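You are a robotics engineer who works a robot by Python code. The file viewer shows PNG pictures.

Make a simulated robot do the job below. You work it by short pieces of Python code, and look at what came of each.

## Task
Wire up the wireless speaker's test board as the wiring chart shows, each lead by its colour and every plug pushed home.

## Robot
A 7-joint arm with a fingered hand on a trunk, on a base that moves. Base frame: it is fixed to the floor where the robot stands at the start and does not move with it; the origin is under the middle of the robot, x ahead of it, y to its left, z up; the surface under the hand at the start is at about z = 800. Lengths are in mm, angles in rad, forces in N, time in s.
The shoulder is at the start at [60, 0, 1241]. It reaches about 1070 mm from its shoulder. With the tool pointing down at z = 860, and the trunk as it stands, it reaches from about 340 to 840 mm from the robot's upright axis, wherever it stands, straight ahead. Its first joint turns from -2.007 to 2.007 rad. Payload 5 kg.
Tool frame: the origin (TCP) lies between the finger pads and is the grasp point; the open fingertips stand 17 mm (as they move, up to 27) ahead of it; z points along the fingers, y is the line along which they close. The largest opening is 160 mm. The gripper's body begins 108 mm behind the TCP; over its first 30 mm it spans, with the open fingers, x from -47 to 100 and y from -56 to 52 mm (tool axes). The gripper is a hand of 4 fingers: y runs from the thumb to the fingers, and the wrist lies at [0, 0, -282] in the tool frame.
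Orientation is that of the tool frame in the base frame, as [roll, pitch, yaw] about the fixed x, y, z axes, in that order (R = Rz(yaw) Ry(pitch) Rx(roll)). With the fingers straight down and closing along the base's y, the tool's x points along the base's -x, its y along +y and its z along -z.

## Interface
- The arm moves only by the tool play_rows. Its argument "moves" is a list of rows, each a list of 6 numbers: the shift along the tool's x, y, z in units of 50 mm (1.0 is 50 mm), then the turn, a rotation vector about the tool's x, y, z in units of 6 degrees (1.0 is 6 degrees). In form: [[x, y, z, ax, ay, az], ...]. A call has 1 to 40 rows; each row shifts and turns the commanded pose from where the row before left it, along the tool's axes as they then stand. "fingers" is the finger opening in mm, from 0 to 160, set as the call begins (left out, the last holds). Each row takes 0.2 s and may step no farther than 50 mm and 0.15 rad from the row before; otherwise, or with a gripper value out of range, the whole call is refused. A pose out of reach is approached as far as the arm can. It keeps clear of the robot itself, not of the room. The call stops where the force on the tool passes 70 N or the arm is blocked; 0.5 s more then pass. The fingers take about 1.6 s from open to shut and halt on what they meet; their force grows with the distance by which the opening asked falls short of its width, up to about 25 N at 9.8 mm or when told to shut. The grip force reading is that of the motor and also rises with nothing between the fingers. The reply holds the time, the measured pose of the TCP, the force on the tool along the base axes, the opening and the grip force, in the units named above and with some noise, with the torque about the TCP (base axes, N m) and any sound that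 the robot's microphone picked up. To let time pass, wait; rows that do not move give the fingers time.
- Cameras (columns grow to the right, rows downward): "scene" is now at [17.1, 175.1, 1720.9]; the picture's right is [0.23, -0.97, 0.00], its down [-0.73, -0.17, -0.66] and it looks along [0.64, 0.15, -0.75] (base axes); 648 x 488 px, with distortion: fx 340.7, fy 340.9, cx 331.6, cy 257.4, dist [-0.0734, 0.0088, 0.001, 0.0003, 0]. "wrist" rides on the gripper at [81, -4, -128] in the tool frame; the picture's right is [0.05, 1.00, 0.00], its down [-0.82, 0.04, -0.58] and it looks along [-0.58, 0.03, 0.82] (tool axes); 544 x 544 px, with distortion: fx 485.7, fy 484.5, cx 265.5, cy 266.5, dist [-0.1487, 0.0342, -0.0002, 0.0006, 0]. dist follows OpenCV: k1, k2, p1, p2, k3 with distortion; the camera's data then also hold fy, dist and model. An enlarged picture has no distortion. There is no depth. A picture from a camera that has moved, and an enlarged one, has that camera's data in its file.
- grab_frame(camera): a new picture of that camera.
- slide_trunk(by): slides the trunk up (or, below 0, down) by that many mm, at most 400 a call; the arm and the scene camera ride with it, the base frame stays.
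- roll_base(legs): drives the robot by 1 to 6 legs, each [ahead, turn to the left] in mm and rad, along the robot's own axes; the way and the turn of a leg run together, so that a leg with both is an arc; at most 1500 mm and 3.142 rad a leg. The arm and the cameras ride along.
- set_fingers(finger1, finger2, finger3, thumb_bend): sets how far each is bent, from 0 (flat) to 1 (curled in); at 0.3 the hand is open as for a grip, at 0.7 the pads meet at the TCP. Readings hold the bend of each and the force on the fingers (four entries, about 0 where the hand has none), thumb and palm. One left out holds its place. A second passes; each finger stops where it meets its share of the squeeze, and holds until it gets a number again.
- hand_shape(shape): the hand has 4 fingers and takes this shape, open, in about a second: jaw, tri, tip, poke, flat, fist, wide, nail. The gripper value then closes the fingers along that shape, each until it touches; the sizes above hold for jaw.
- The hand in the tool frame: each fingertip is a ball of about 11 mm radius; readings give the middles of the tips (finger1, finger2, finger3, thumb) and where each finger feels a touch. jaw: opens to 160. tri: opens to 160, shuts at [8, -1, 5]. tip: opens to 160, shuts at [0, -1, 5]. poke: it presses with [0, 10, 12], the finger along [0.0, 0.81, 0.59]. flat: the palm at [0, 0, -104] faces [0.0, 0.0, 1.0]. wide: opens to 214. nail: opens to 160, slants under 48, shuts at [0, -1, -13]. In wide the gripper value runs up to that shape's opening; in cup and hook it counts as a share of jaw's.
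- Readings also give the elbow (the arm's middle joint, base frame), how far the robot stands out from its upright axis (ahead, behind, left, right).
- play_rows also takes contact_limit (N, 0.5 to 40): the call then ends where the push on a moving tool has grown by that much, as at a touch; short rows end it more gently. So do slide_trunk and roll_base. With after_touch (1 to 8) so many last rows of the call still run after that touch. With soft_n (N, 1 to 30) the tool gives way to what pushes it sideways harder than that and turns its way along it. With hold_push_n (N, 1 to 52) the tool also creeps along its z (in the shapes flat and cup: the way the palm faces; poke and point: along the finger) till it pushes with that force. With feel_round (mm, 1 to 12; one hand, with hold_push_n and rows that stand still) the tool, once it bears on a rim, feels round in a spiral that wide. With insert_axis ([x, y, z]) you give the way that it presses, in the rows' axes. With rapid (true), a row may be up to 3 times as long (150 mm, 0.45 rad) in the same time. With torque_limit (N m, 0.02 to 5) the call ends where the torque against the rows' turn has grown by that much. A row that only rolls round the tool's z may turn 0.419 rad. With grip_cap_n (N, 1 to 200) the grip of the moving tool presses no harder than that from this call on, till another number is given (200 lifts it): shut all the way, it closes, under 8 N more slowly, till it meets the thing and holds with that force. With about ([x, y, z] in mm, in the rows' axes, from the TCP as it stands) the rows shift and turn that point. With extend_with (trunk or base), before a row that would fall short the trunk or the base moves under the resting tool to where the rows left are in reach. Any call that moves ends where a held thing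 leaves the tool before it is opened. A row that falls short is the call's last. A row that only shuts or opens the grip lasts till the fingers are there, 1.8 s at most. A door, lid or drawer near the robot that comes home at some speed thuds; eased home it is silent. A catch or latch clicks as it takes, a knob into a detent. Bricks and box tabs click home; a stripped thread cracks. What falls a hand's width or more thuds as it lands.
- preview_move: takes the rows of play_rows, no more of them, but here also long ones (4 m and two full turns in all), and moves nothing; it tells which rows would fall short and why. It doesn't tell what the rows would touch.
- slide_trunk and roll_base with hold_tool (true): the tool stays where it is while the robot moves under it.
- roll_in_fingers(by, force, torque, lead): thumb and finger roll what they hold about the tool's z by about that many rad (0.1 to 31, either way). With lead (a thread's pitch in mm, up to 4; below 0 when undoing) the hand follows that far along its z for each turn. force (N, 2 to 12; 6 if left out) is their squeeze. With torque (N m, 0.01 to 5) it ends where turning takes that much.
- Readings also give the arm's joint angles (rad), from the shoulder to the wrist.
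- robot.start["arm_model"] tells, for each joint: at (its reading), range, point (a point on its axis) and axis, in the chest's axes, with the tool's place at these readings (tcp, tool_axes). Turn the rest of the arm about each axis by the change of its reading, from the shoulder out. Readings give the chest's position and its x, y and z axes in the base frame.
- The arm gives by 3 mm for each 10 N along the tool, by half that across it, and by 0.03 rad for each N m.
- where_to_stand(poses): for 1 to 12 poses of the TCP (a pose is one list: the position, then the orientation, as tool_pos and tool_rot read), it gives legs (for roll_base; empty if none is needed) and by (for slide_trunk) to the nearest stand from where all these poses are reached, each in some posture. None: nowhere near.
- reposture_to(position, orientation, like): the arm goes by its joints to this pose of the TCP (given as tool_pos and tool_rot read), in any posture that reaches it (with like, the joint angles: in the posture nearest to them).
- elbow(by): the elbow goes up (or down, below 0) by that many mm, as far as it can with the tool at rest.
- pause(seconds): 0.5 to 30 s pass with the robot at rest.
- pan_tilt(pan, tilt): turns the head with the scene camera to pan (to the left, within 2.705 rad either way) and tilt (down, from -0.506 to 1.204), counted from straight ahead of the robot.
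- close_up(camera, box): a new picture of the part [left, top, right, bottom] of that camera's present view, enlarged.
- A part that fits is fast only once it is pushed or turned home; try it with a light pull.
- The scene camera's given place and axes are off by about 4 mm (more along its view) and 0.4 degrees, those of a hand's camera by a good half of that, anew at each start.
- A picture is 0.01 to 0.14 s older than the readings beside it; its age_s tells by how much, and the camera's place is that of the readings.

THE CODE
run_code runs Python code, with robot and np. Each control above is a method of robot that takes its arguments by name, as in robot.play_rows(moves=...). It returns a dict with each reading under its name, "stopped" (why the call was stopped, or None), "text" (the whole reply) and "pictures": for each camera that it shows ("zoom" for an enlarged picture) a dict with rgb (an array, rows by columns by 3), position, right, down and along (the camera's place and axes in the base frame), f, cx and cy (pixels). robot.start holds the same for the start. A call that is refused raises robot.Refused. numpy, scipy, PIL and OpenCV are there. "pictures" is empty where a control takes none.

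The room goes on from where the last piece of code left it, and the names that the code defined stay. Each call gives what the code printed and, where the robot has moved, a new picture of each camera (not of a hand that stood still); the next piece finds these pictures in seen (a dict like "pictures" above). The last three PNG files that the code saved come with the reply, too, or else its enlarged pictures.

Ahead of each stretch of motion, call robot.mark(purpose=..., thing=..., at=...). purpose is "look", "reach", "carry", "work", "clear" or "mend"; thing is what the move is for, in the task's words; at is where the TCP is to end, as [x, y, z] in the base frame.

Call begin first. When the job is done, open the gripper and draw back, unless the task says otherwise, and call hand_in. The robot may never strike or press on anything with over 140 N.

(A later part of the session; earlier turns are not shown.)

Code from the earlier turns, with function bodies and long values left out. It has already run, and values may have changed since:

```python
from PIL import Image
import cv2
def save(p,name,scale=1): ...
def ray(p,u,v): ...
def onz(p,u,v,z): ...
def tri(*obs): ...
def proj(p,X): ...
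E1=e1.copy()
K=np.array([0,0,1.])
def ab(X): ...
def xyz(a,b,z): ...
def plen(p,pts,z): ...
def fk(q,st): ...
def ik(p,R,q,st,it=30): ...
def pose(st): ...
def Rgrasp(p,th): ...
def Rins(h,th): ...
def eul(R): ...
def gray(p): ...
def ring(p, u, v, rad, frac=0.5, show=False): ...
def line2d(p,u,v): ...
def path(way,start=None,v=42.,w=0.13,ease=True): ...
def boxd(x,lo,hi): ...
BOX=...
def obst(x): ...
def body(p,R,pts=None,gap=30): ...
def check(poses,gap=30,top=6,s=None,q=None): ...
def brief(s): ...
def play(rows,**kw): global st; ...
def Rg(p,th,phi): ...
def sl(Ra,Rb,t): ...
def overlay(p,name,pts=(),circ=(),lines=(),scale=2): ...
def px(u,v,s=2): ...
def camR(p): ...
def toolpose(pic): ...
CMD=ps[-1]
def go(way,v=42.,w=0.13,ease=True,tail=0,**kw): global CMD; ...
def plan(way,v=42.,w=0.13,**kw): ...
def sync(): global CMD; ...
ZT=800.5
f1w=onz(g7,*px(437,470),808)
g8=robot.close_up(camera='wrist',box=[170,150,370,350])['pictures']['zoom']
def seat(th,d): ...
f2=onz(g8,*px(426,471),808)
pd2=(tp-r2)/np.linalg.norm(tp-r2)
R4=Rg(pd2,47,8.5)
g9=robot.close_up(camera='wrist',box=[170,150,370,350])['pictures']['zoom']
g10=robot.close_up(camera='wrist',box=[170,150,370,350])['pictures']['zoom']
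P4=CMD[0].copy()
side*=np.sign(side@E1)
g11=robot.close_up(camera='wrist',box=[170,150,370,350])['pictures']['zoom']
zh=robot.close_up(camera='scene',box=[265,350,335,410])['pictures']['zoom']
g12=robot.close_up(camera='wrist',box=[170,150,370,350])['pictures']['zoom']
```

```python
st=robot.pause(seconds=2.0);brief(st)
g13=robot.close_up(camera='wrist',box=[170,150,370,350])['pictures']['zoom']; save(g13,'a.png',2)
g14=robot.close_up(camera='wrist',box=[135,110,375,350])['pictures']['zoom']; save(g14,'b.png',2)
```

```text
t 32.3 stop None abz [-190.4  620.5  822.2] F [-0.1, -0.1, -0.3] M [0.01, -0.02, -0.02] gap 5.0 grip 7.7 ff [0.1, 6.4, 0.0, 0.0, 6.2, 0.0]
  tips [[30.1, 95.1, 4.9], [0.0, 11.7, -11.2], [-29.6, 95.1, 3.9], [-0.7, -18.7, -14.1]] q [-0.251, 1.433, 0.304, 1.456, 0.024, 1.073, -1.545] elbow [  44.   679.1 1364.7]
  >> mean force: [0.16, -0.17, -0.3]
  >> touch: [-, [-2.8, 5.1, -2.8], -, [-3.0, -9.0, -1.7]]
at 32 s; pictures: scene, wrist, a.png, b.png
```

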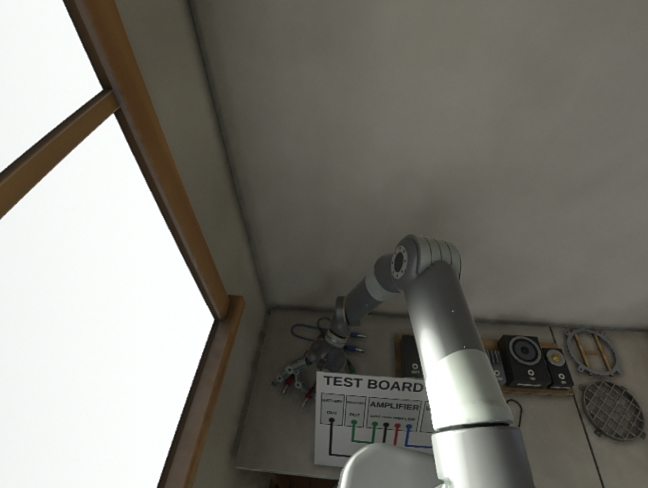

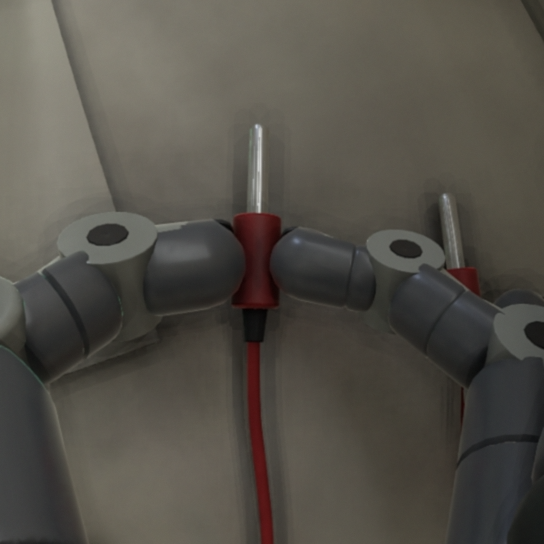

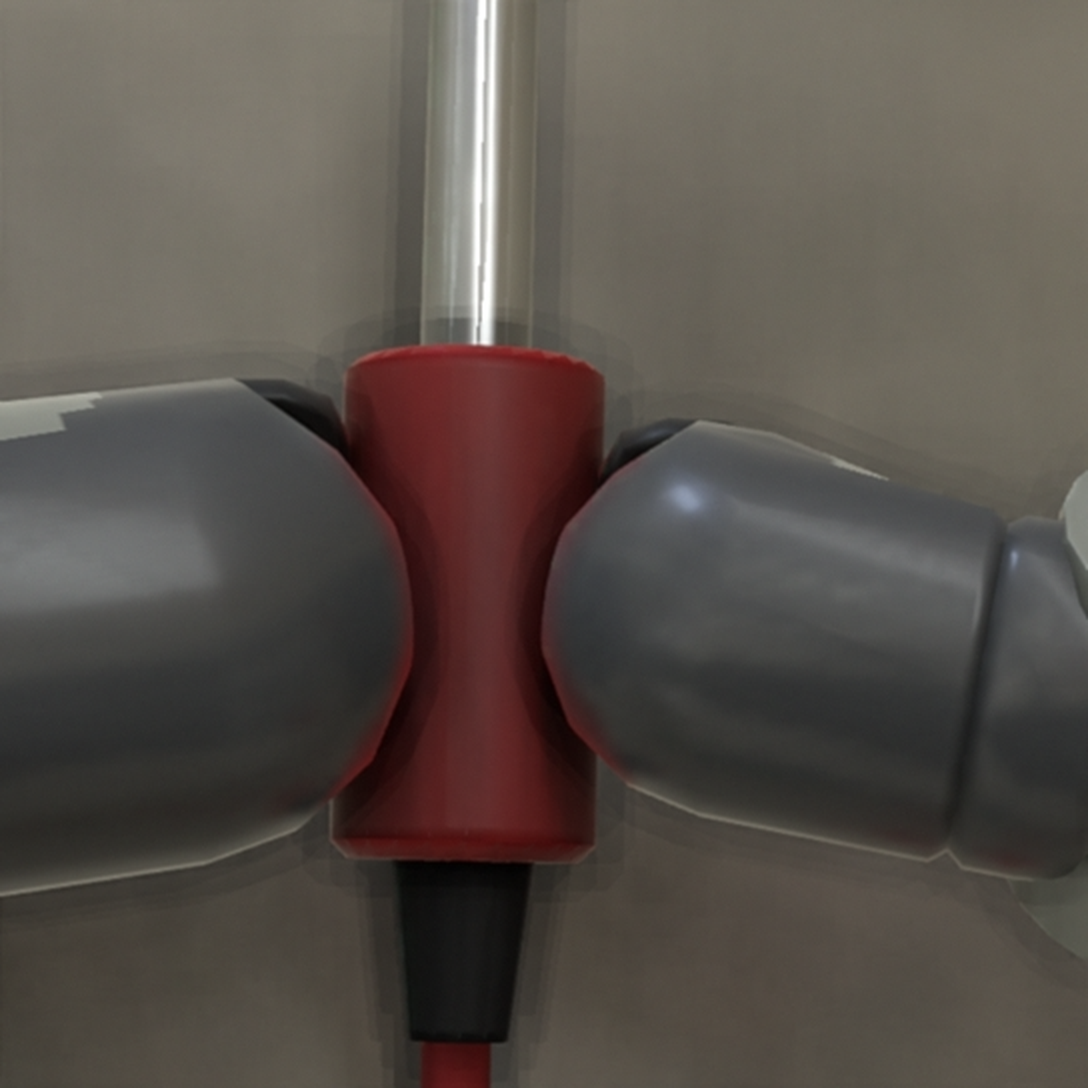

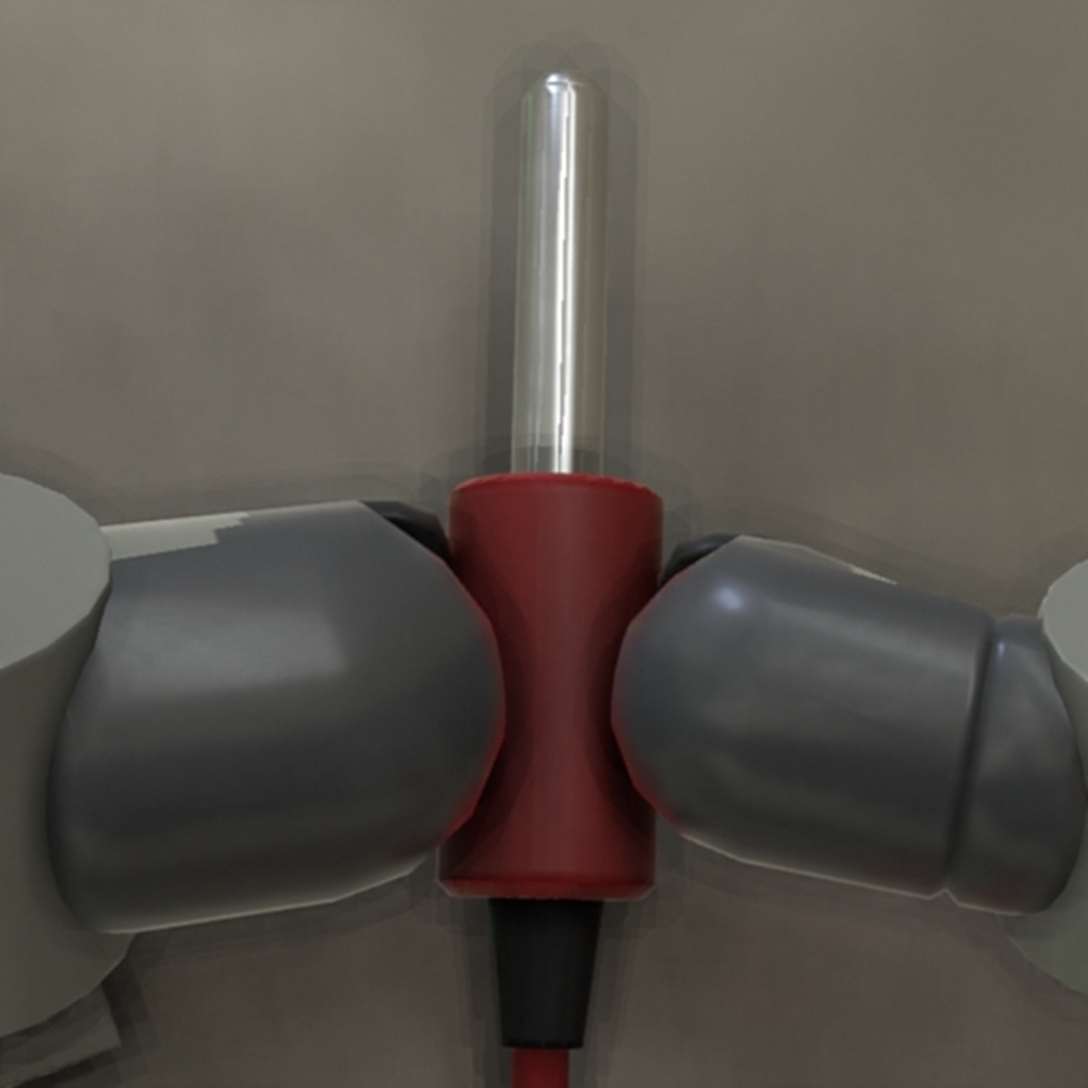

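```python
print(st['bend'])
st=robot.set_fingers(finger1=0,finger3=0);brief(st);print(st['bend'],st['shape'])
g15=robot.close_up(camera='wrist',box=[135,110,375,350])['pictures']['zoom']; save(g15,'b.png',2)
```

```text
[0.27, 0.74, 0.27, 0.58]
t 33.3 stop None abz [-190.4  620.5  822.3] F [-0.2, 0.9, -0.1] M [-0.01, -0.02, 0.02] gap 123.7 grip 6.2 ff [0.1, 6.4, 0.1, 0.1, 6.4, 0.1]
  tips [[29.8, 116.9, -8.7], [0.0, 11.7, -11.2], [-30.0, 117.3, -8.5], [-0.7, -18.7, -14.1]] q [-0.251, 1.433, 0.304, 1.456, 0.024, 1.073, -1.546] elbow [  44.   679.1 1364.7]
  >> mean force: [0.13, -0.16, -0.19]
  >> touch: [-, [-3.0, 4.8, -1.8], -, [-3.3, -9.0, -2.1]]
[0.08, 0.74, 0.08, 0.58] fingers
at 33 s; pictures: scene, wrist, b.png
```

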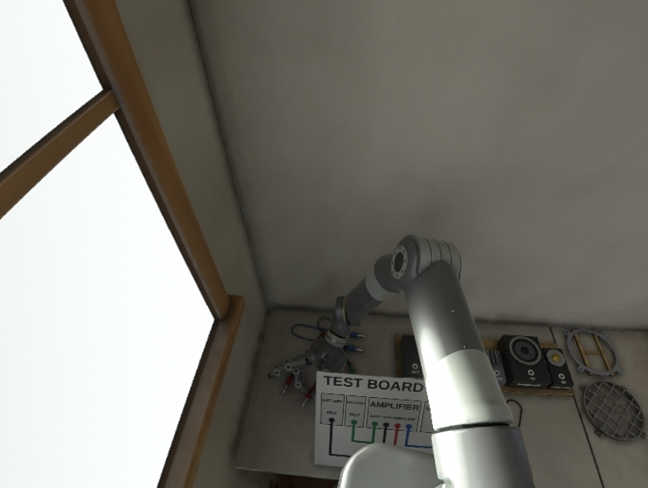

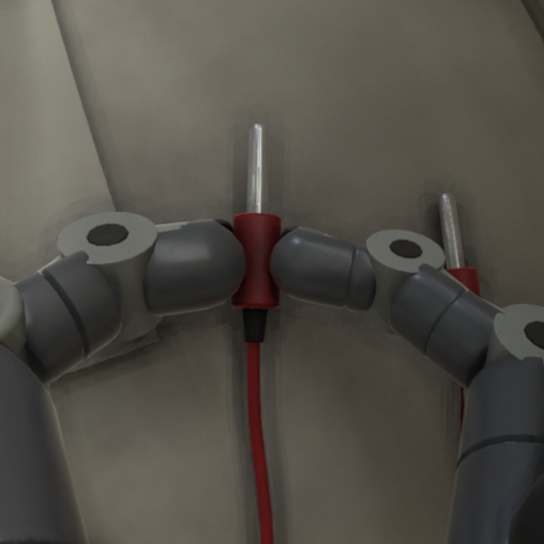

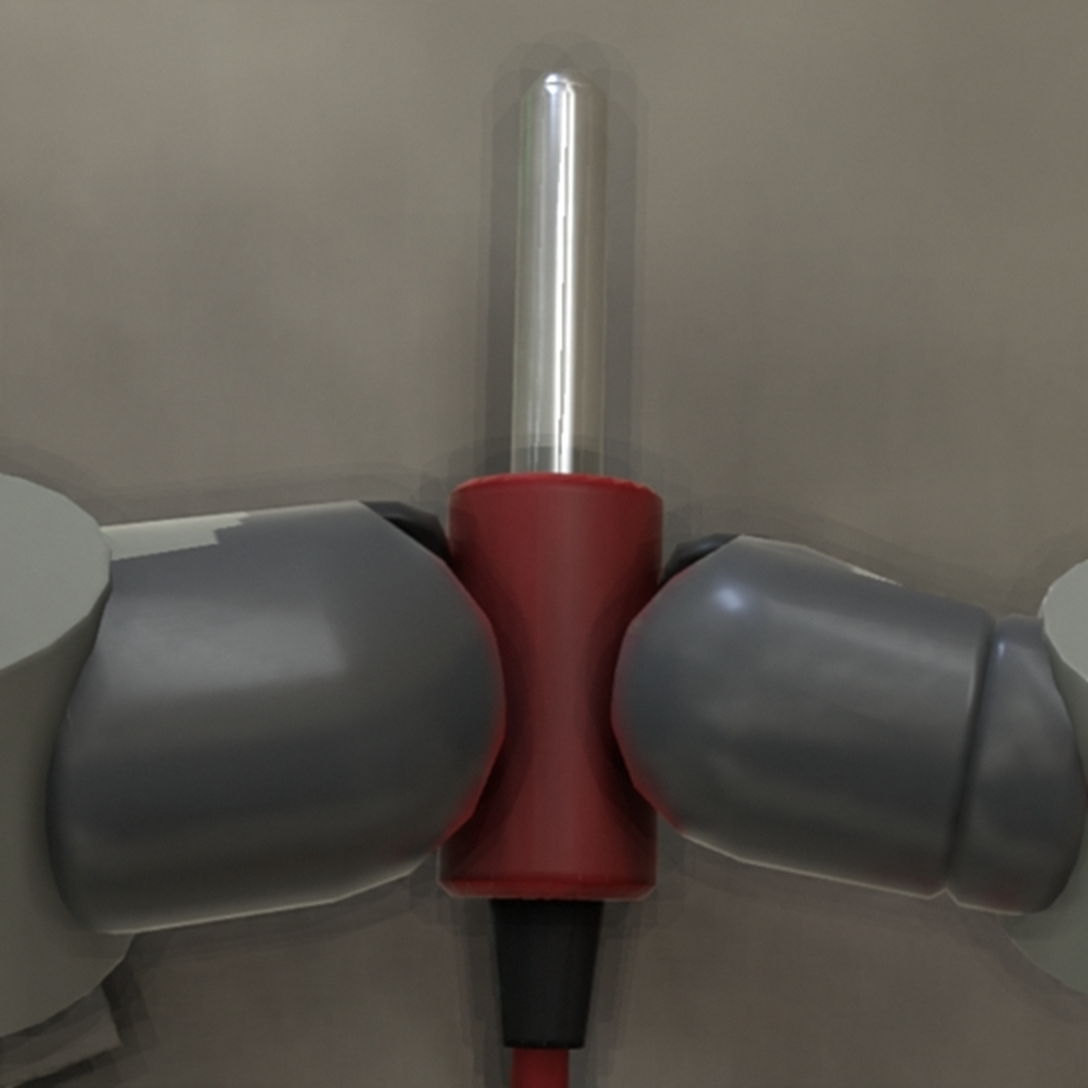

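```python
from scipy.optimize import least_squares
from scipy.ndimage import map_coordinates, gaussian_filter
def projn(p,X):
    X=np.atleast_2d(X)-np.array(p['position']);c=X@np.c_[p['right'],p['down'],p['along']]
    return np.c_[p['cx']+p['f']*c[:,0]/c[:,2],p['cy']+p['f']*c[:,1]/c[:,2]]
DIM={'red':dict(rp=3.17,Lp=30.,rb=7.5,Lb=28.,r1=4.0,r2=2.9,Lk=10.,fil=0.9)}
def basis(u,p,F):
    w=np.array(p['position'])-F;w=w-(w@u)*u;w/=np.linalg.norm(w);return w,np.cross(u,w)
def feats(p,F,u,d):
    # outline samples: (part, 3D point, 3D outward helper)
    w,v=basis(u,p,F);C=np.array(p['position'])-F;rho=C@w;cs=C@u;out=[]
    def side(part,s,r_):
        c=r_/rho;sn=np.sqrt(1-c*c)
        for sg in(1,-1): n=c*w+sg*sn*v;out.append((part,F+s*u+r_*n,n,u))
    def arc(part,s,r_,near,sgn,lim=55,n_=13):
        for t in np.radians(np.linspace(-lim,lim,n_)):
            n=(np.cos(t)*w*(1 if near else -1)+np.sin(t)*v);tg=np.cross(u,n);out.append((part,F+s*u+r_*n,u*sgn,tg))
    for s_ in np.linspace(1.5,d['Lp']-d['rp']-.3,14):side('pin',s_,d['rp'])
    c0=F+(d['Lp']-d['rp'])*u;view=c0-np.array(p['position']);view/=np.linalg.norm(view);uu=u-(u@view)*view;uu/=np.linalg.norm(uu);vv=np.cross(view,uu)
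    for t in np.radians(np.linspace(-65,65,11)):n=np.cos(t)*uu+np.sin(t)*vv;out.append(('tip',c0+d['rp']*n,n,np.cross(view,n)))
    for s_ in np.linspace(-d['Lb']+1.6,-1.6,22):side('body',s_,d['rb'])
    arc('front',0,d['rb']-d['fil'],cs<0,1);arc('rear',-d['Lb'],d['rb']-d['fil'],cs>-d['Lb'],-1)
    for t in np.linspace(.2,.85,7):side('boot',-d['Lb']-t*d['Lk'],d['r1']+(d['r2']-d['r1'])*t)
    arc('end',-d['Lb']-d['Lk'],d['r2']-.3,cs>-d['Lb']-d['Lk'],-1,40,5)
    part=np.array([o[0] for o in out]);X=np.array([o[1] for o in out]);x=projn(p,X)
    tg=projn(p,X+.01*np.array([o[3] for o in out]))-x;tg/=np.linalg.norm(tg,axis=1)[:,None];nr=np.c_[tg[:,1],-tg[:,0]]
    o2=projn(p,X+.01*np.array([o[2] for o in out]))-x;nr*=np.sign((nr*o2).sum(1))[:,None]
    lat=np.abs((X-F)@v);ok=np.ones(len(X),bool)
    if cs>0: ok&=~((part=='front')&(lat<d['rp']+.5))
    if cs<-d['Lb']: ok&=~((part=='rear')&(lat<d['r1']+.5))
    if cs<-d['Lb']-d['Lk']: ok&=~((part=='end')&(lat<2.2))
    return part,x,nr,ok
def occl(p,x,tips,rad=12.3):
    pc,Rc=toolpose(p);m=np.zeros(len(x),bool)
    for T_,sg in((tips[1],1),(tips[3],-1)):
        for dv,r_ in(((0,0,0),rad),((0,sg*10,-2),13),((0,sg*22,-5),14),((0,-sg*3,9),6.5)):
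            c=pc+Rc@(np.array(T_)+dv);dep=(c-p['position'])@p['along']
            m|=np.linalg.norm(x-projn(p,c),axis=1)<r_*p['f']/dep
    return m
def fitplug(p,F,u,d,tips=None,free=(),fixz=None,flat=False,skip=(),name=None,sched=(14,8,5,3,2.5,2.5)):
    img=gaussian_filter(np.asarray(p['rgb']).astype(float),(.8,.8,0));d=dict(d);F=np.array(F,float);u=np.array(u,float);u/=np.linalg.norm(u);H,W=img.shape[:2]
    for rng in sched:
        part,x,nr,ok=feats(p,F,u,d)
        if tips is not None: ok&=~occl(p,x,tips)
        ok&=(x[:,0]>5)&(x[:,0]<W-5)&(x[:,1]>5)&(x[:,1]<H-5)&~np.isin(part,skip)
        ts=np.arange(-rng,rng+.01,.25);S=x[:,None]+ts[None,:,None]*nr[:,None]
        V=np.stack([map_coordinates(img[...,k],[S[...,1],S[...,0]],order=1,mode='nearest') for k in range(3)],-1)
        Gd=np.gradient(V,axis=1);Gm=np.linalg.norm(Gd,axis=2)+2.5*np.linalg.norm(Gd-Gd.mean(2,keepdims=True),axis=2)
        Gm=Gm*np.exp(-.5*(ts/(rng*.8))**2);j=Gm.argmax(1);tgt=x+ts[j][:,None]*nr;wt=ok*np.minimum(Gm.max(1)/1.0,1)
        w,v=basis(u,p,F)
        def unpack(z):
            F2=F+z[:3];u2=u+z[3]*w*.02+z[4]*v*.02
            if fixz is not None:F2[2]=fixz
            if flat:u2[2]=0
            d2=dict(d)
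            for k,n in enumerate(free):d2[n]=d[n]+z[5+k]
            return F2,u2/np.linalg.norm(u2),d2
        def res(z):
            _,x2,_,_=feats(p,*unpack(z));return np.r_[wt*((x2-tgt)*nr).sum(1),z*.02]
        so=least_squares(res,np.zeros(5+len(free)),loss='cauchy',f_scale=max(rng/5,.5),diff_step=None);F,u,d=unpack(so.x)
    rr=so.fun[:len(ok)][ok]
    if name:
        im=cv2.resize(np.asarray(p['rgb']).astype(np.uint8),None,fx=2,fy=2,interpolation=cv2.INTER_CUBIC);part,x,nr,_=feats(p,F,u,d)
        for q_,o in zip(x,ok):
            if o:cv2.circle(im,tuple(int(round(((c+.5)*2-.5)*16)) for c in q_),24,(0,255,0),-1,cv2.LINE_AA,4)
        Image.fromarray(im).save(name)
    return F,u,d,round(float(np.median(np.abs(rr))),2)
def intool(p,F,u):
    pc,Rc=toolpose(p);Ft=Rc.T@(F-pc);ut=Rc.T@u;return Ft,ut
def show(p,F,u):
    Ft,ut=intool(p,F,u);print('  tool F',np.round(Ft,2).tolist(),'theta %.1f yaw %.1f'%(np.degrees(np.arctan2(ut[2],ut[0])),np.degrees(np.arcsin(ut[1]))),'| world',ab(F),'u',ab(u*100))
F,u,d,e=fitplug(g8,f2,pd2,DIM['red'],free=('rp','Lp','rb','Lb','r1','r2','Lk'),fixz=808,flat=True,name='a.png');print({k:round(v,2) for k,v in d.items()},e);show(g8,F,u)
DIM['red']=d
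for g in (g8,g9):
    F2,u2,_,e=fitplug(g,F,u,d);print(e);show(g,F2,u2)
Ft,ut=intool(g9,F2,u2)
for g in (g10,g11,g12,g13,g14,g15):
    pc,Rc=toolpose(g);F3,u3,_,e=fitplug(g,pc+Rc@Ft,Rc@ut,d,tips=st['fingertips'],name='b.png');print(e);show(g,F3,u3);Ft,ut=intool(g,F3,u3)
```

```text
{'rp': np.float64(3.21), 'Lp': np.float64(30.6), 'rb': np.float64(7.62), 'Lb': np.float64(28.72), 'r1': np.float64(3.65), 'r2': np.float64(2.65), 'Lk': np.float64(-32.61), 'fil': 0.9} 0.21
  tool F [-11.44, -6.03, 22.48] theta 47.4 yaw 0.8 | world [-220.8  623.9  808. ] u [-39.6 -91.8   0. ]
0.2
  tool F [-11.44, -6.02, 22.48] theta 47.5 yaw 0.8 | world [-220.8  623.9  808. ] u [-39.6 -91.8  -0. ]
0.21
  tool F [5.57, -1.68, 6.08] theta 47.8 yaw 0.3 | world [-220.6  622.9  806.3] u [-40.  -91.6  -1.8]
0.39
  tool F [3.02, -1.97, 8.33] theta 52.2 yaw 0.7 | world [-220.8  624.6  804.6] u [-41.7 -90.4  -9.6]
0.49
  tool F [1.12, -1.65, 11.82] theta 50.5 yaw 1.1 | world [-206.   616.1  819.5] u [-42.  -90.6  -5.4]
0.52
  tool F [1.36, -1.55, 11.87] theta 49.4 yaw 2.1 | world [-194.   611.7  815.4] u [-42.5 -90.5  -3.4]
0.39
  tool F [2.07, -1.7, 10.84] theta 47.8 yaw 0.8 | world [-193.6  611.8  816.5] u [-40.2 -91.6  -0.9]
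0.56
  tool F [2.36, -1.56, 10.25] theta 48.1 yaw 2.3 | world [-193.6  612.   817.2] u [-42.5 -90.5  -1. ]
0.48
  tool F [2.0, -1.62, 10.67] theta 49.5 yaw 2.1 | world [-193.6  612.   816.7] u [-42.6 -90.4  -3.5]
at 33 s; pictures: a.png, b.png
```

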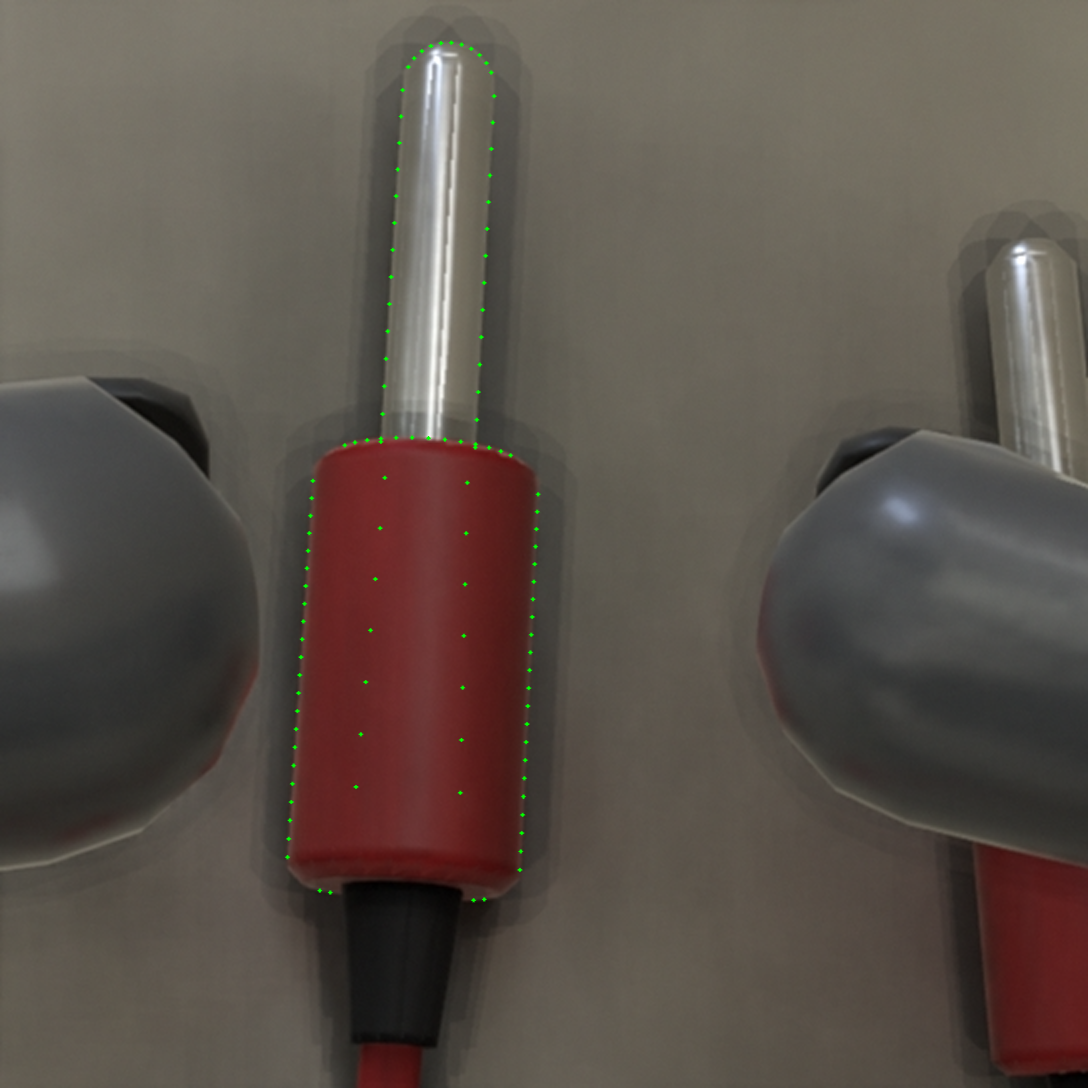

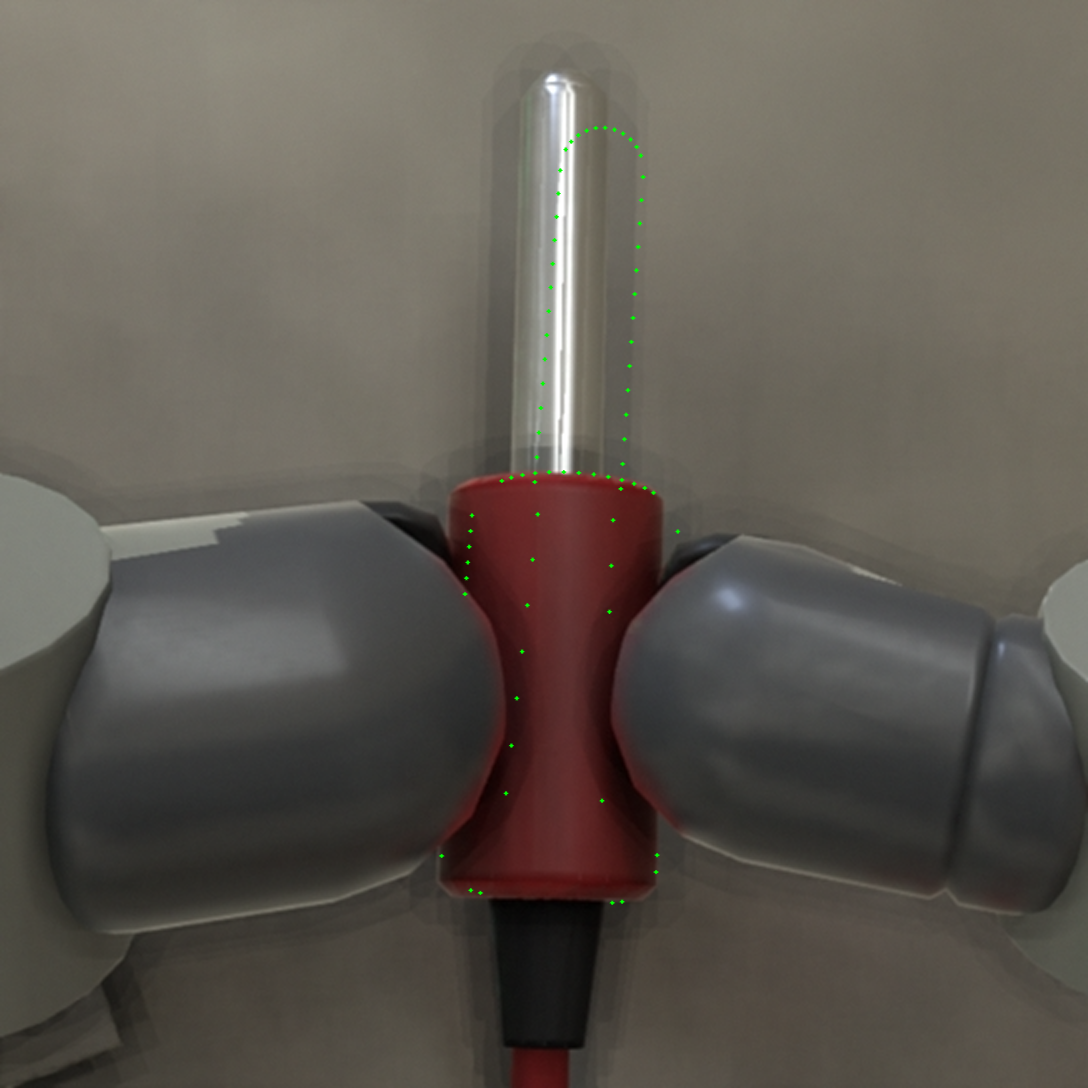

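```python
import inspect
def fitplug(p,F,u,d,tips=None,free=(),fixz=None,flat=False,skip=(),name=None,sched=(5,3,2.5,2,2)):
    img=gaussian_filter(np.asarray(p['rgb']).astype(float),(.8,.8,0));d=dict(d);F=np.array(F,float);u=np.array(u,float);u/=np.linalg.norm(u);H,W=img.shape[:2]
    for rng in sched:
        part,x,nr,ok=feats(p,F,u,d)
        if tips is not None: ok&=~occl(p,x,tips)
        ok&=(x[:,0]>5)&(x[:,0]<W-5)&(x[:,1]>5)&(x[:,1]<H-5)&~np.isin(part,skip)
        ts=np.arange(-rng,rng+.01,.2);S=x[:,None]+ts[None,:,None]*nr[:,None]
        V=np.stack([map_coordinates(img[...,k],[S[...,1],S[...,0]],order=3,mode='nearest',prefilter=False) for k in range(3)],-1)
        Gd=np.gradient(V,axis=1)*5;Gm=np.linalg.norm(Gd,axis=2)+2.5*np.linalg.norm(Gd-Gd.mean(2,keepdims=True),axis=2)
        Gm=Gm*np.exp(-.5*(ts/(rng*1.2))**2);j=Gm.argmax(1);tgt=x+ts[j][:,None]*nr;wt=ok*np.minimum(Gm.max(1)/5.0,1)*((j>0)&(j<len(ts)-1))
        w,v=basis(u,p,F)
        def unpack(z):
            F2=F+z[:3];u2=u+z[3]*w*.02+z[4]*v*.02
            if fixz is not None:F2[2]=fixz
            if flat:u2[2]=0
            d2=dict(d)
            for k,n in enumerate(free):d2[n]=float(d[n]+z[5+k])
            return F2,u2/np.linalg.norm(u2),d2
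        def res(z):
            _,x2,_,_=feats(p,*unpack(z));return np.r_[wt*((x2-tgt)*nr).sum(1),z[:5]*.03,z[5:]*.3]
        def jac(z):
            r0=res(z);return np.array([(res(z+1e-3*e_)-r0)/1e-3 for e_ in np.eye(len(z))]).T
        z=np.zeros(5+len(free));sc=max(rng/4,.5)
        for k in range(5):
            r0=res(z);J=jac(z);ww=1/(1+(r0/sc)**2);ww[len(ok):]=1;z=z-np.linalg.solve(J.T@(J*ww[:,None]),J.T@(ww*r0))
        F,u,d=unpack(z);rr=res(np.zeros_like(z))[:len(ok)][wt>0]
    if name:
        im=cv2.resize(np.asarray(p['rgb']).astype(np.uint8),None,fx=2,fy=2,interpolation=cv2.INTER_CUBIC);part,x,nr,_=feats(p,F,u,d)
        for q_,o in zip(x,ok):
            if o:cv2.circle(im,tuple(int(round(((c+.5)*2-.5)*16)) for c in q_),24,(0,255,0),-1,cv2.LINE_AA,4)
        Image.fromarray(im).save(name)
    return F,u,d,(round(float(np.mean(np.minimum(np.abs(rr),1.5))),3),len(rr))
def seed(p,tip,end,d,th):
    # tip and boot-end pixels (2x picture) and an in-hand pitch -> F,u
    pc,Rc=toolpose(p);o,d1=ray(p,*px(*tip));_,d2=ray(p,*px(*end));n=np.cross(d1,d2)
    m=Rc@np.array([-np.sin(np.radians(th)),0,np.cos(np.radians(th))]);u=np.cross(n,m);u/=np.linalg.norm(u)
    if u@(d1-d2)<0:u=-u
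    L=d['Lp']+d['Lb']+d['Lk'];t=np.linalg.lstsq(np.c_[d1,-d2],L*u,rcond=None)[0];return o+t[0]*d1-d['Lp']*u,u
def fithand(p,tip,end,d,ths=(28,36,44,52),name='a.png',tips=None,**kw):
    out=[]
    for th in ths:
        F,u=seed(p,tip,end,d,th);r_=fitplug(p,F,u,d,tips=tips or st['fingertips'],**kw);out.append(r_);print(th,r_[3],end='');show(p,r_[0],r_[1])
    b=min(out,key=lambda r_:r_[3][0]-0.004*r_[3][1]);fitplug(p,b[0],b[1],d,tips=tips or st['fingertips'],name=name,sched=(2,),**kw);return intool(p,b[0],b[1])
d0=dict(rp=3.2,Lp=30.5,rb=7.55,Lb=28.5,r1=3.4,r2=2.6,Lk=9.5,fil=0.9)
F,u,d,e=fitplug(g8,onz(g8,*px(426,466),808),pd2,d0,free=('rp','Lp','rb','Lb','r1','r2','Lk'),fixz=808,flat=True,name='b.png',sched=(8,5,3,2,2));print({k:round(v,2) for k,v in d.items()},e);show(g8,F,u)
DIM['red']=d
fithand(g14,(565,68),(541,1047),d);
fithand(g15,(565,68),(541,1047),d);
```

```text
{'rp': 3.22, 'Lp': 30.61, 'rb': 7.63, 'Lb': 28.71, 'r1': 3.85, 'r2': 2.87, 'Lk': 9.16, 'fil': 0.9} (0.198, 114)
  tool F [-11.45, -6.02, 22.47] theta 47.4 yaw 0.7 | world [-220.8  623.9  808. ] u [-39.5 -91.9   0. ]
28 (0.437, 85)  tool F [5.0, -3.14, 3.69] theta 29.7 yaw -1.0 | world [-190.1  613.9  823.3] u [-31.4 -90.3  29.4]
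36 (0.456, 93)  tool F [6.35, -3.2, 3.37] theta 39.6 yaw -0.9 | world [-190.2  613.2  824.5] u [-35.2 -92.7  12.9]
44 (0.531, 86)  tool F [7.47, -3.23, 2.22] theta 43.0 yaw -0.8 | world [-189.9  613.1  826. ] u [-36.4 -92.9   6.9]
52 (0.548, 81)  tool F [8.93, -3.24, 3.78] theta 50.5 yaw -0.8 | world [-190.8  611.2  826.1] u [-38.  -92.3  -6. ]
28 (0.516, 88)  tool F [4.89, -3.12, 2.79] theta 25.5 yaw -1.2 | world [-189.8  614.5  823.9] u [-29.3 -88.5  36.3]
36 (0.509, 93)  tool F [6.35, -3.2, 3.39] theta 39.7 yaw -1.0 | world [-190.2  613.1  824.6] u [-35.  -92.8  12.7]
44 (0.567, 87)  tool F [7.42, -3.23, 2.25] theta 43.2 yaw -0.9 | world [-189.9  613.1  826.1] u [-36.3 -92.9   6.7]
52 (0.537, 81)  tool F [8.71, -3.25, 4.02] theta 51.5 yaw -1.0 | world [-190.8  611.1  825.8] u [-38.  -92.2  -7.6]
at 33 s; pictures: b.png, a.png
```

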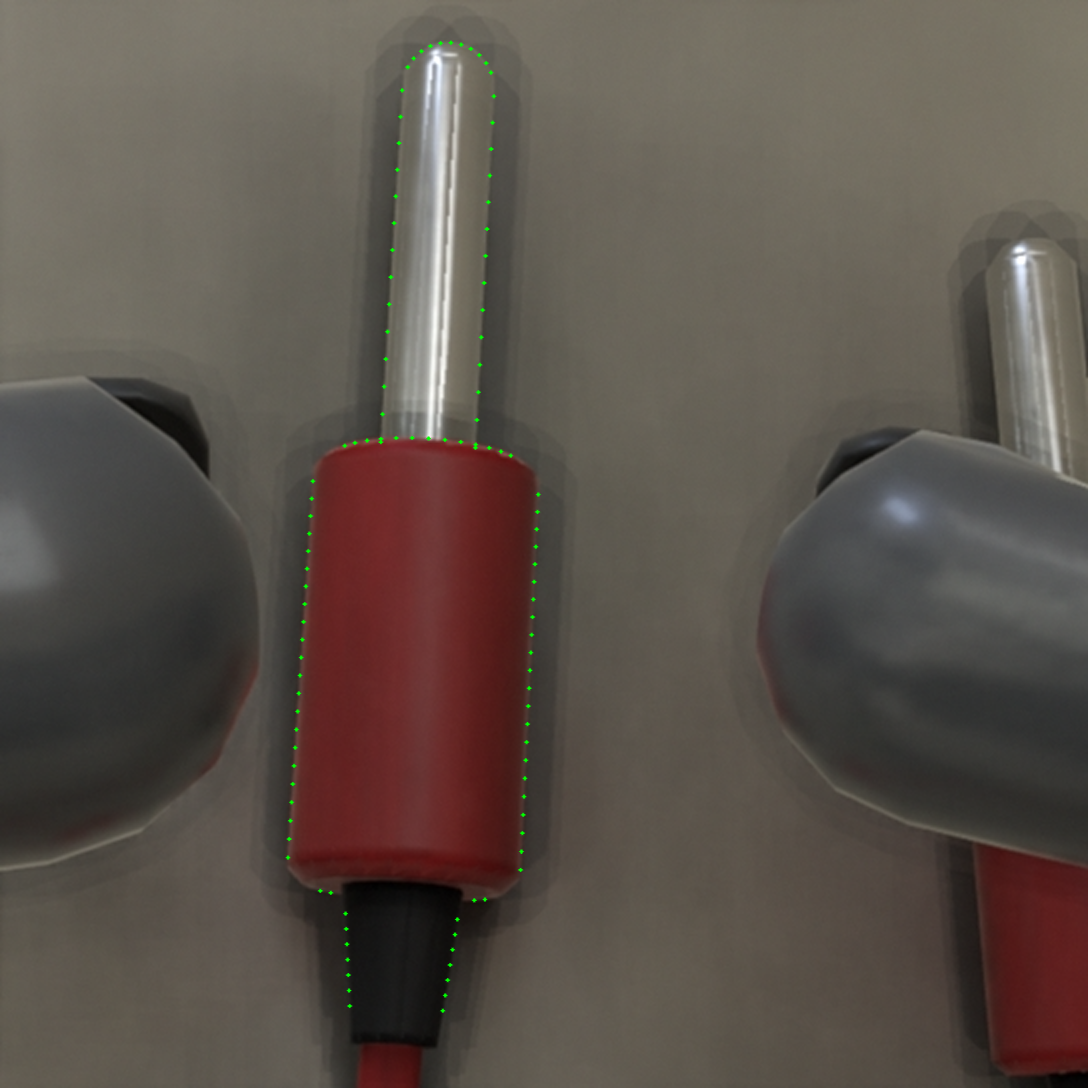

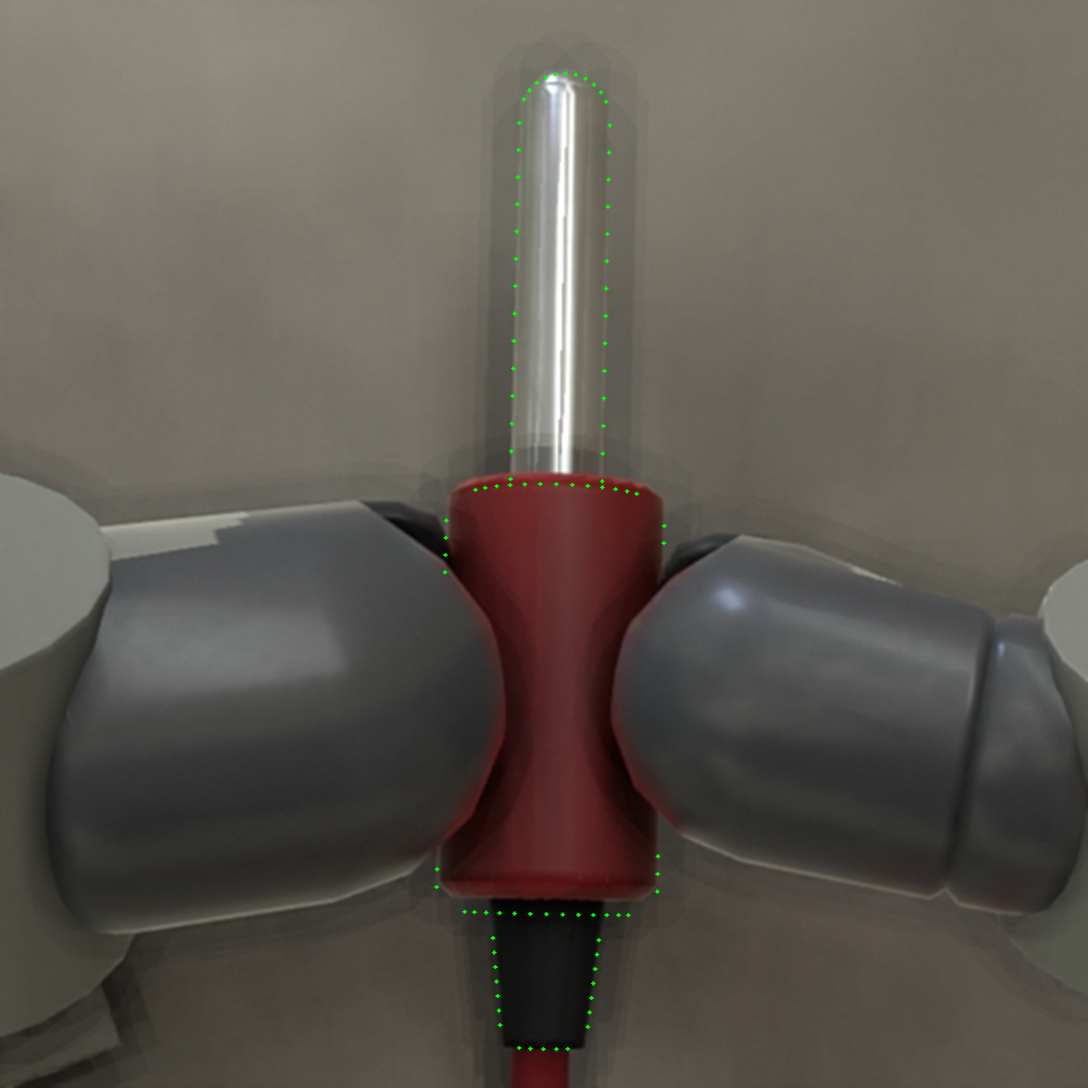

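```python
src_old=feats
def feats(p,F,u,d):
    part,x,nr,ok=src_old(p,F,u,d)
    w,v=basis(u,p,F);C=np.array(p['position'])-F;cs=C@u
    if cs<-d['Lb']-d['Lk']:
        # end face seen: use its near rim only where it crosses the cord
        s_=-d['Lb']-d['Lk'];idx=np.where(part=='end')[0]
        for i,t in zip(idx,np.radians(np.linspace(-35,35,len(idx)))):
            n=np.cos(t)*w+np.sin(t)*v;x[i]=projn(p,F+s_*u+1.9*n)[0];ok[i]=True
    return part,x,nr,ok
d['Lk']=10.3
F,u,d,e=fitplug(g8,F,u,d,free=('rp','Lp','rb','Lb','r1','r2','Lk'),fixz=808,flat=True,name='b.png');print({k:round(v,2) for k,v in d.items()},e);show(g8,F,u)
DIM['red']=d
fithand(g14,(565,68),(541,1047),d);
Ft,ut=fithand(g15,(565,68),(541,1047),d);
```

```text
{'rp': 3.21, 'Lp': 30.6, 'rb': 7.63, 'Lb': 28.71, 'r1': 3.84, 'r2': 2.77, 'Lk': 10.18, 'fil': 0.9} (0.178, 119)
  tool F [-11.45, -6.02, 22.47] theta 47.4 yaw 0.7 | world [-220.8  623.9  808. ] u [-39.5 -91.9   0. ]
28 (0.53, 88)  tool F [4.1, -3.1, 5.71] theta 28.4 yaw -1.3 | world [-190.8  613.2  821.3] u [-30.4 -89.9  31.5]
36 (0.371, 86)  tool F [6.09, -3.22, 5.11] theta 41.1 yaw -1.0 | world [-190.8  612.2  823.1] u [-35.6 -92.9  10.2]
44 (0.376, 86)  tool F [6.1, -3.22, 5.1] theta 41.2 yaw -1.0 | world [-190.8  612.2  823.1] u [-35.6 -92.9  10.1]
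52 (0.609, 80)  tool F [9.92, -3.22, 1.15] theta 51.0 yaw -0.9 | world [-190.   612.2  828.5] u [-38.1 -92.2  -6.8]
28 (0.585, 88)  tool F [4.14, -3.1, 5.73] theta 28.8 yaw -1.3 | world [-190.8  613.2  821.4] u [-30.5 -90.1  30.9]
36 (0.397, 86)  tool F [6.01, -3.21, 5.19] theta 41.3 yaw -1.1 | world [-190.8  612.2  823.1] u [-35.4 -93.    9.9]
44 (0.388, 86)  tool F [6.06, -3.22, 5.13] theta 41.3 yaw -1.1 | world [-190.8  612.2  823.2] u [-35.4 -93.   10. ]
52 (0.596, 82)  tool F [9.93, -3.26, 1.08] theta 51.1 yaw -0.9 | world [-189.9  612.2  828.7] u [-38.1 -92.2  -6.9]
at 33 s; pictures: b.png, a.png
```

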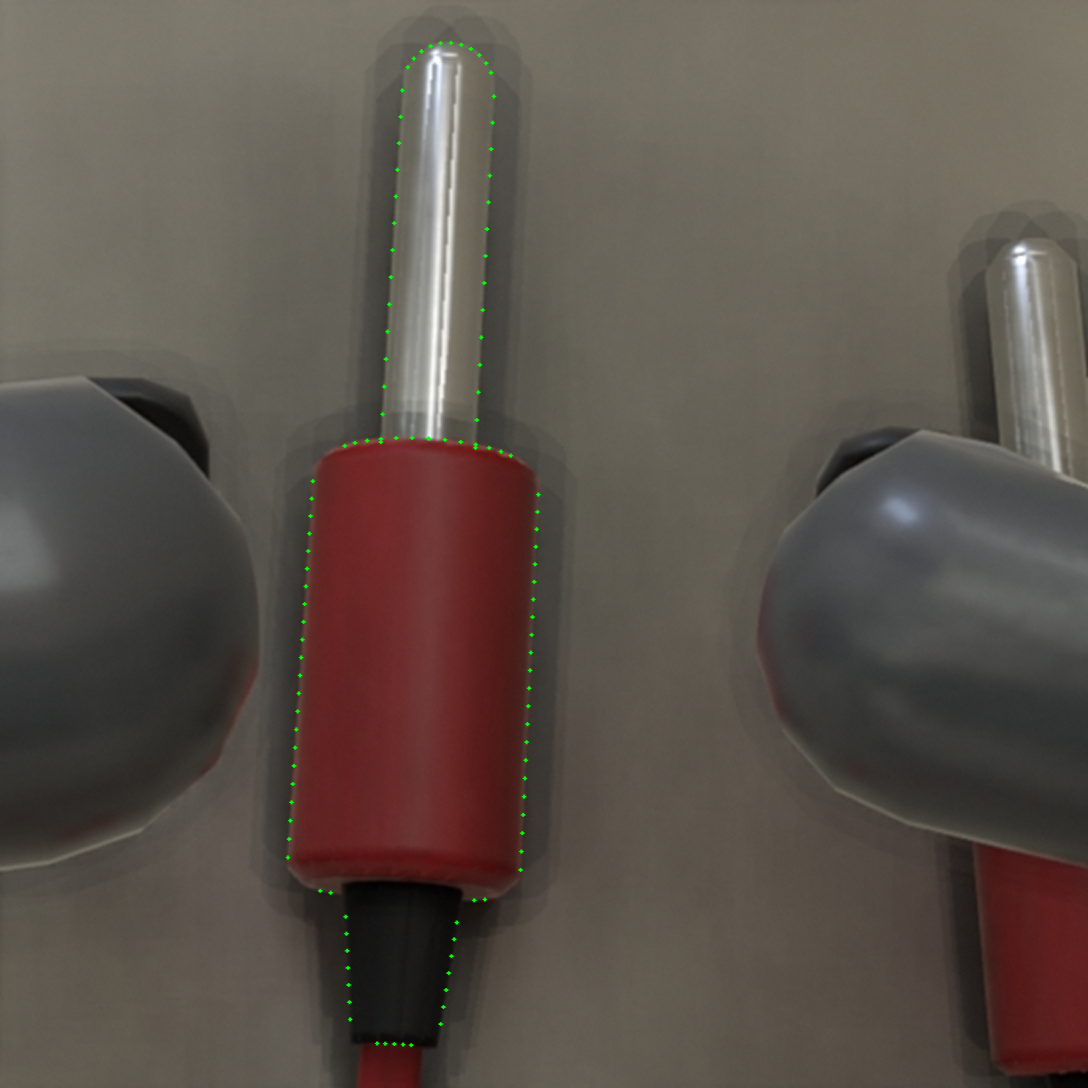

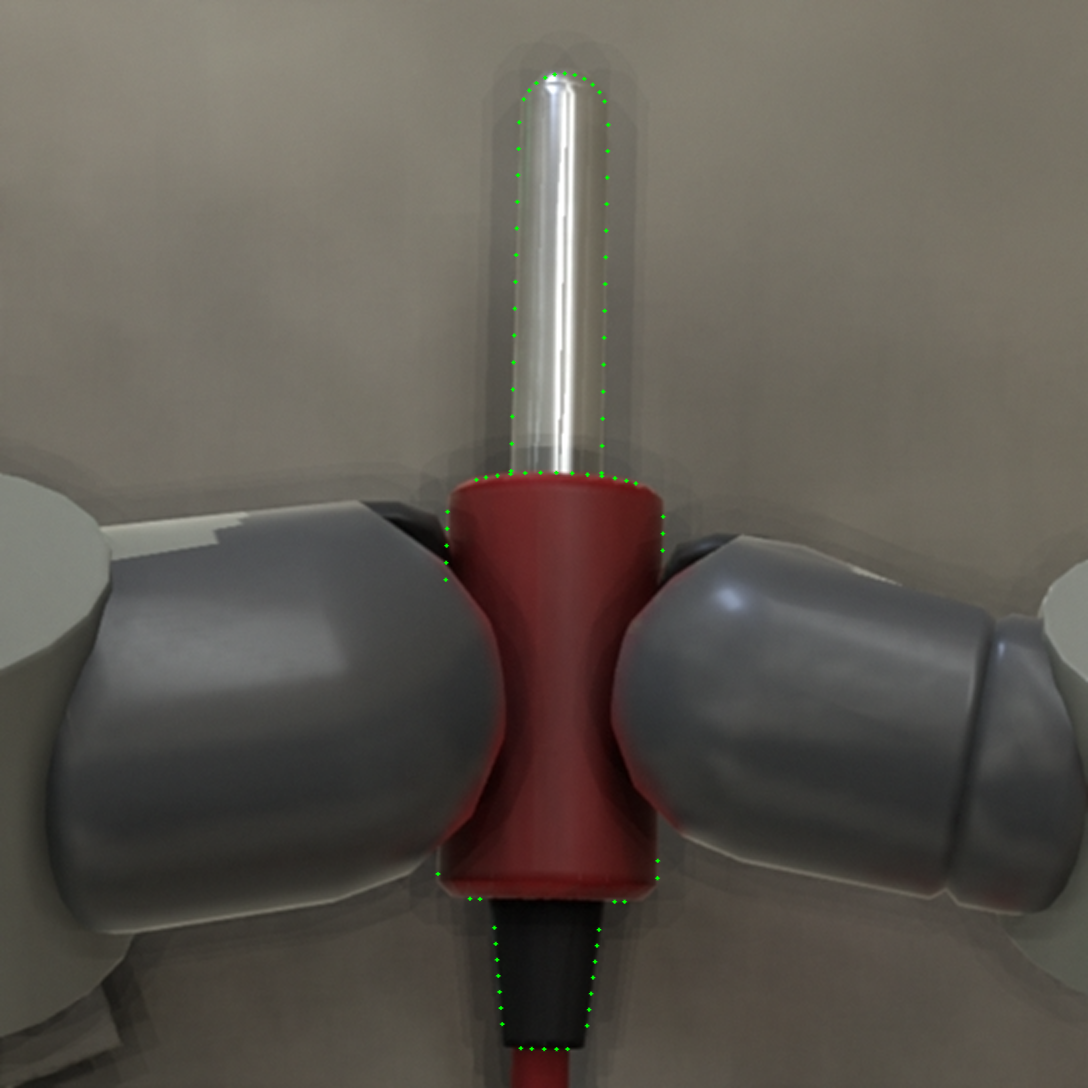

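```python
def obst(x):
    x=ab(x);o=dict(table=x[2]-ZT if x[1]>410 else 999,back=938-x[1],left=x[0]+385)
    for k,(lo,hi) in BOX.items():o[k]=boxd(x,lo,hi)
    u=np.array([157,258.])/302;rel=np.array([x[1]-443,x[2]-803]);y=np.array([x[0],rel@u,rel@np.array([u[1],-u[0]])])
    o['chart']=boxd(y,(-150,0,-3),(282,305,5))
    return o
def body(p,R,pts=None,gap=26):
    g=gap/2+11
    L=[('f2',(0,g-1.3,-12),11),('th',(0,-g-1.3,-14),11),('f2m',(0,g+20,-25),12),('thm',(0,-g-25,-17),11.5),('f2k',(0,66,-58),14),('thk',(0,-62,-48),15),('thb',(0,-48,-85),16),('cam',(85,-4,-130),17),('hand',(0,0,-150),52),('hand',(0,0,-200),45)]
    for sx,nm in((30,'f1'),(-30,'f3')):
        for t in (0,.15,.3,.5,.75,1):L.append((nm,(sx,124-73*t,-14-98*t),11 if t==0 else 12))
        L+=[(nm+'n',(sx+e_,136,-12),1) for e_ in(-7,7)]
    L+=[('palm',(sx,sy,-125),18) for sx in(-30,30) for sy in(-38,36)]
    out=[(n,p+R@np.array(c,float),r_) for n,c,r_ in L]
    if pts is not None:
        for t in np.linspace(0,1,8): out.append(('fore',pts[3]+(pts[5]-pts[3])*t,59));out.append(('upper',pts[1]+(pts[3]-pts[1])*t,75))
    return out
sync()
go([(CMD[0]+[0,0,-10],CMD[1])],v=6)
robot.mark(purpose='clear',thing='red lead, second plug',at=list(CMD[0]+[0,0,25]))
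play([[0]*6],fingers=25);print(st['shape'])
a1=np.radians(-168.5);pd1=np.array([np.cos(a1),np.sin(a1),0]);R5=Rg(pd1,52,9.5)
Pg=f1w-18*pd1-R5@seat(52,8.3)
way=[(CMD[0]+[0,0,18],CMD[1]),(Pg+[0,0,28],R5)]
q=plan(way);check([(Pg,R5)],q=q)
robot.mark(purpose='reach',thing='red lead, first plug',at=list(Pg))
go(way,v=22)
g8b=robot.close_up(camera='wrist',box=[135,130,375,370])['pictures']['zoom']; save(g8b,'a.png',2)
```

```text
t 34.4 stop None abz [-189.5  620.7  811.3] F [-1.0, 0.0, 0.1] M [-0.01, -0.03, 0.0] gap 126.3 grip 6.4 ff [0.0, 6.4, 0.0, 0.0, 6.3, 0.0]
  tips [[29.5, 119.5, -10.9], [0.0, 11.7, -11.2], [-29.5, 119.0, -9.9], [-0.7, -18.7, -14.1]] q [-0.255, 1.459, 0.302, 1.433, 0.021, 1.072, -1.548] elbow [  42.7  680.9 1351.9]
  >> touch: [-, [-2.8, 5.6, -2.5], -, [-3.6, -9.5, -2.0]]
  >> joints allow a turn about the tool's z of: [5.411, -1.92]
t 35.7 stop None abz [-189.8  620.7  811.4] F [0.8, 0.6, 0.4] M [-0.02, -0.02, -0.02] gap 23.6 grip 0.0 ff [0.0, 0.0, 0.0, 0.1, 0.1, 0.0]
  tips [[29.6, 123.7, -14.5], [0.3, 22.8, -11.2], [-30.1, 124.3, -14.0], [0.3, -25.9, -13.8]] q [-0.255, 1.459, 0.302, 1.433, 0.023, 1.072, -1.548] elbow [  42.7  680.9 1351.9]
  >> mean force: [-0.06, -0.05, 0.08]
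  >> joints allow a turn about the tool's z of: [5.411, -1.92]
nail
4 rows; ikerr 0.0001 q [-0.34, 1.54, 0.34, 1.16, -0.05, 1.34, -1.56] elbow [   8.1  674.2 1325. ]
   [((4.1, 3), ('f1n', 'left')), ((6.6, 3), ('f1', 'left')), ((10.9, 3), ('f3n', 'left')), ((13.5, 3), ('f3', 'left')), ((20.5, 0), ('thm', 'table')), ((22.0, 0), ('f3', 'table'))]
1 rows; ikerr 0.0 q [-0.35, 1.61, 0.34, 1.08, -0.06, 1.36, -1.57] elbow [   4.   670.4 1296.8]
   [((-2.1, 0), ('thm', 'table')), ((0.5, 0), ('th', 'table')), ((2.2, 0), ('f3', 'table')), ((4.1, 0), ('f1n', 'left')), ((6.6, 0), ('f1', 'left')), ((7.5, 0), ('f3n', 'table'))]
t 37.4 stop None abz [-253.7  658.1  835.6] F [-0.4, -0.1, -0.4] M [0.01, 0.02, 0.0] gap 24.5 grip 0.1 ff [0.1, 0.1, 0.1, 0.1, 0.0, 0.0]
  tips [[29.6, 123.7, -14.5], [0.3, 22.8, -11.2], [-30.1, 124.0, -14.7], [0.3, -25.9, -13.8]] q [-0.335, 1.541, 0.349, 1.157, -0.054, 1.337, -1.552] elbow [  10.2  672.7 1322.2]
  >> joints allow a turn about the tool's z of: [5.236, -1.745]
at 37 s; pictures: scene, wrist, a.png
```

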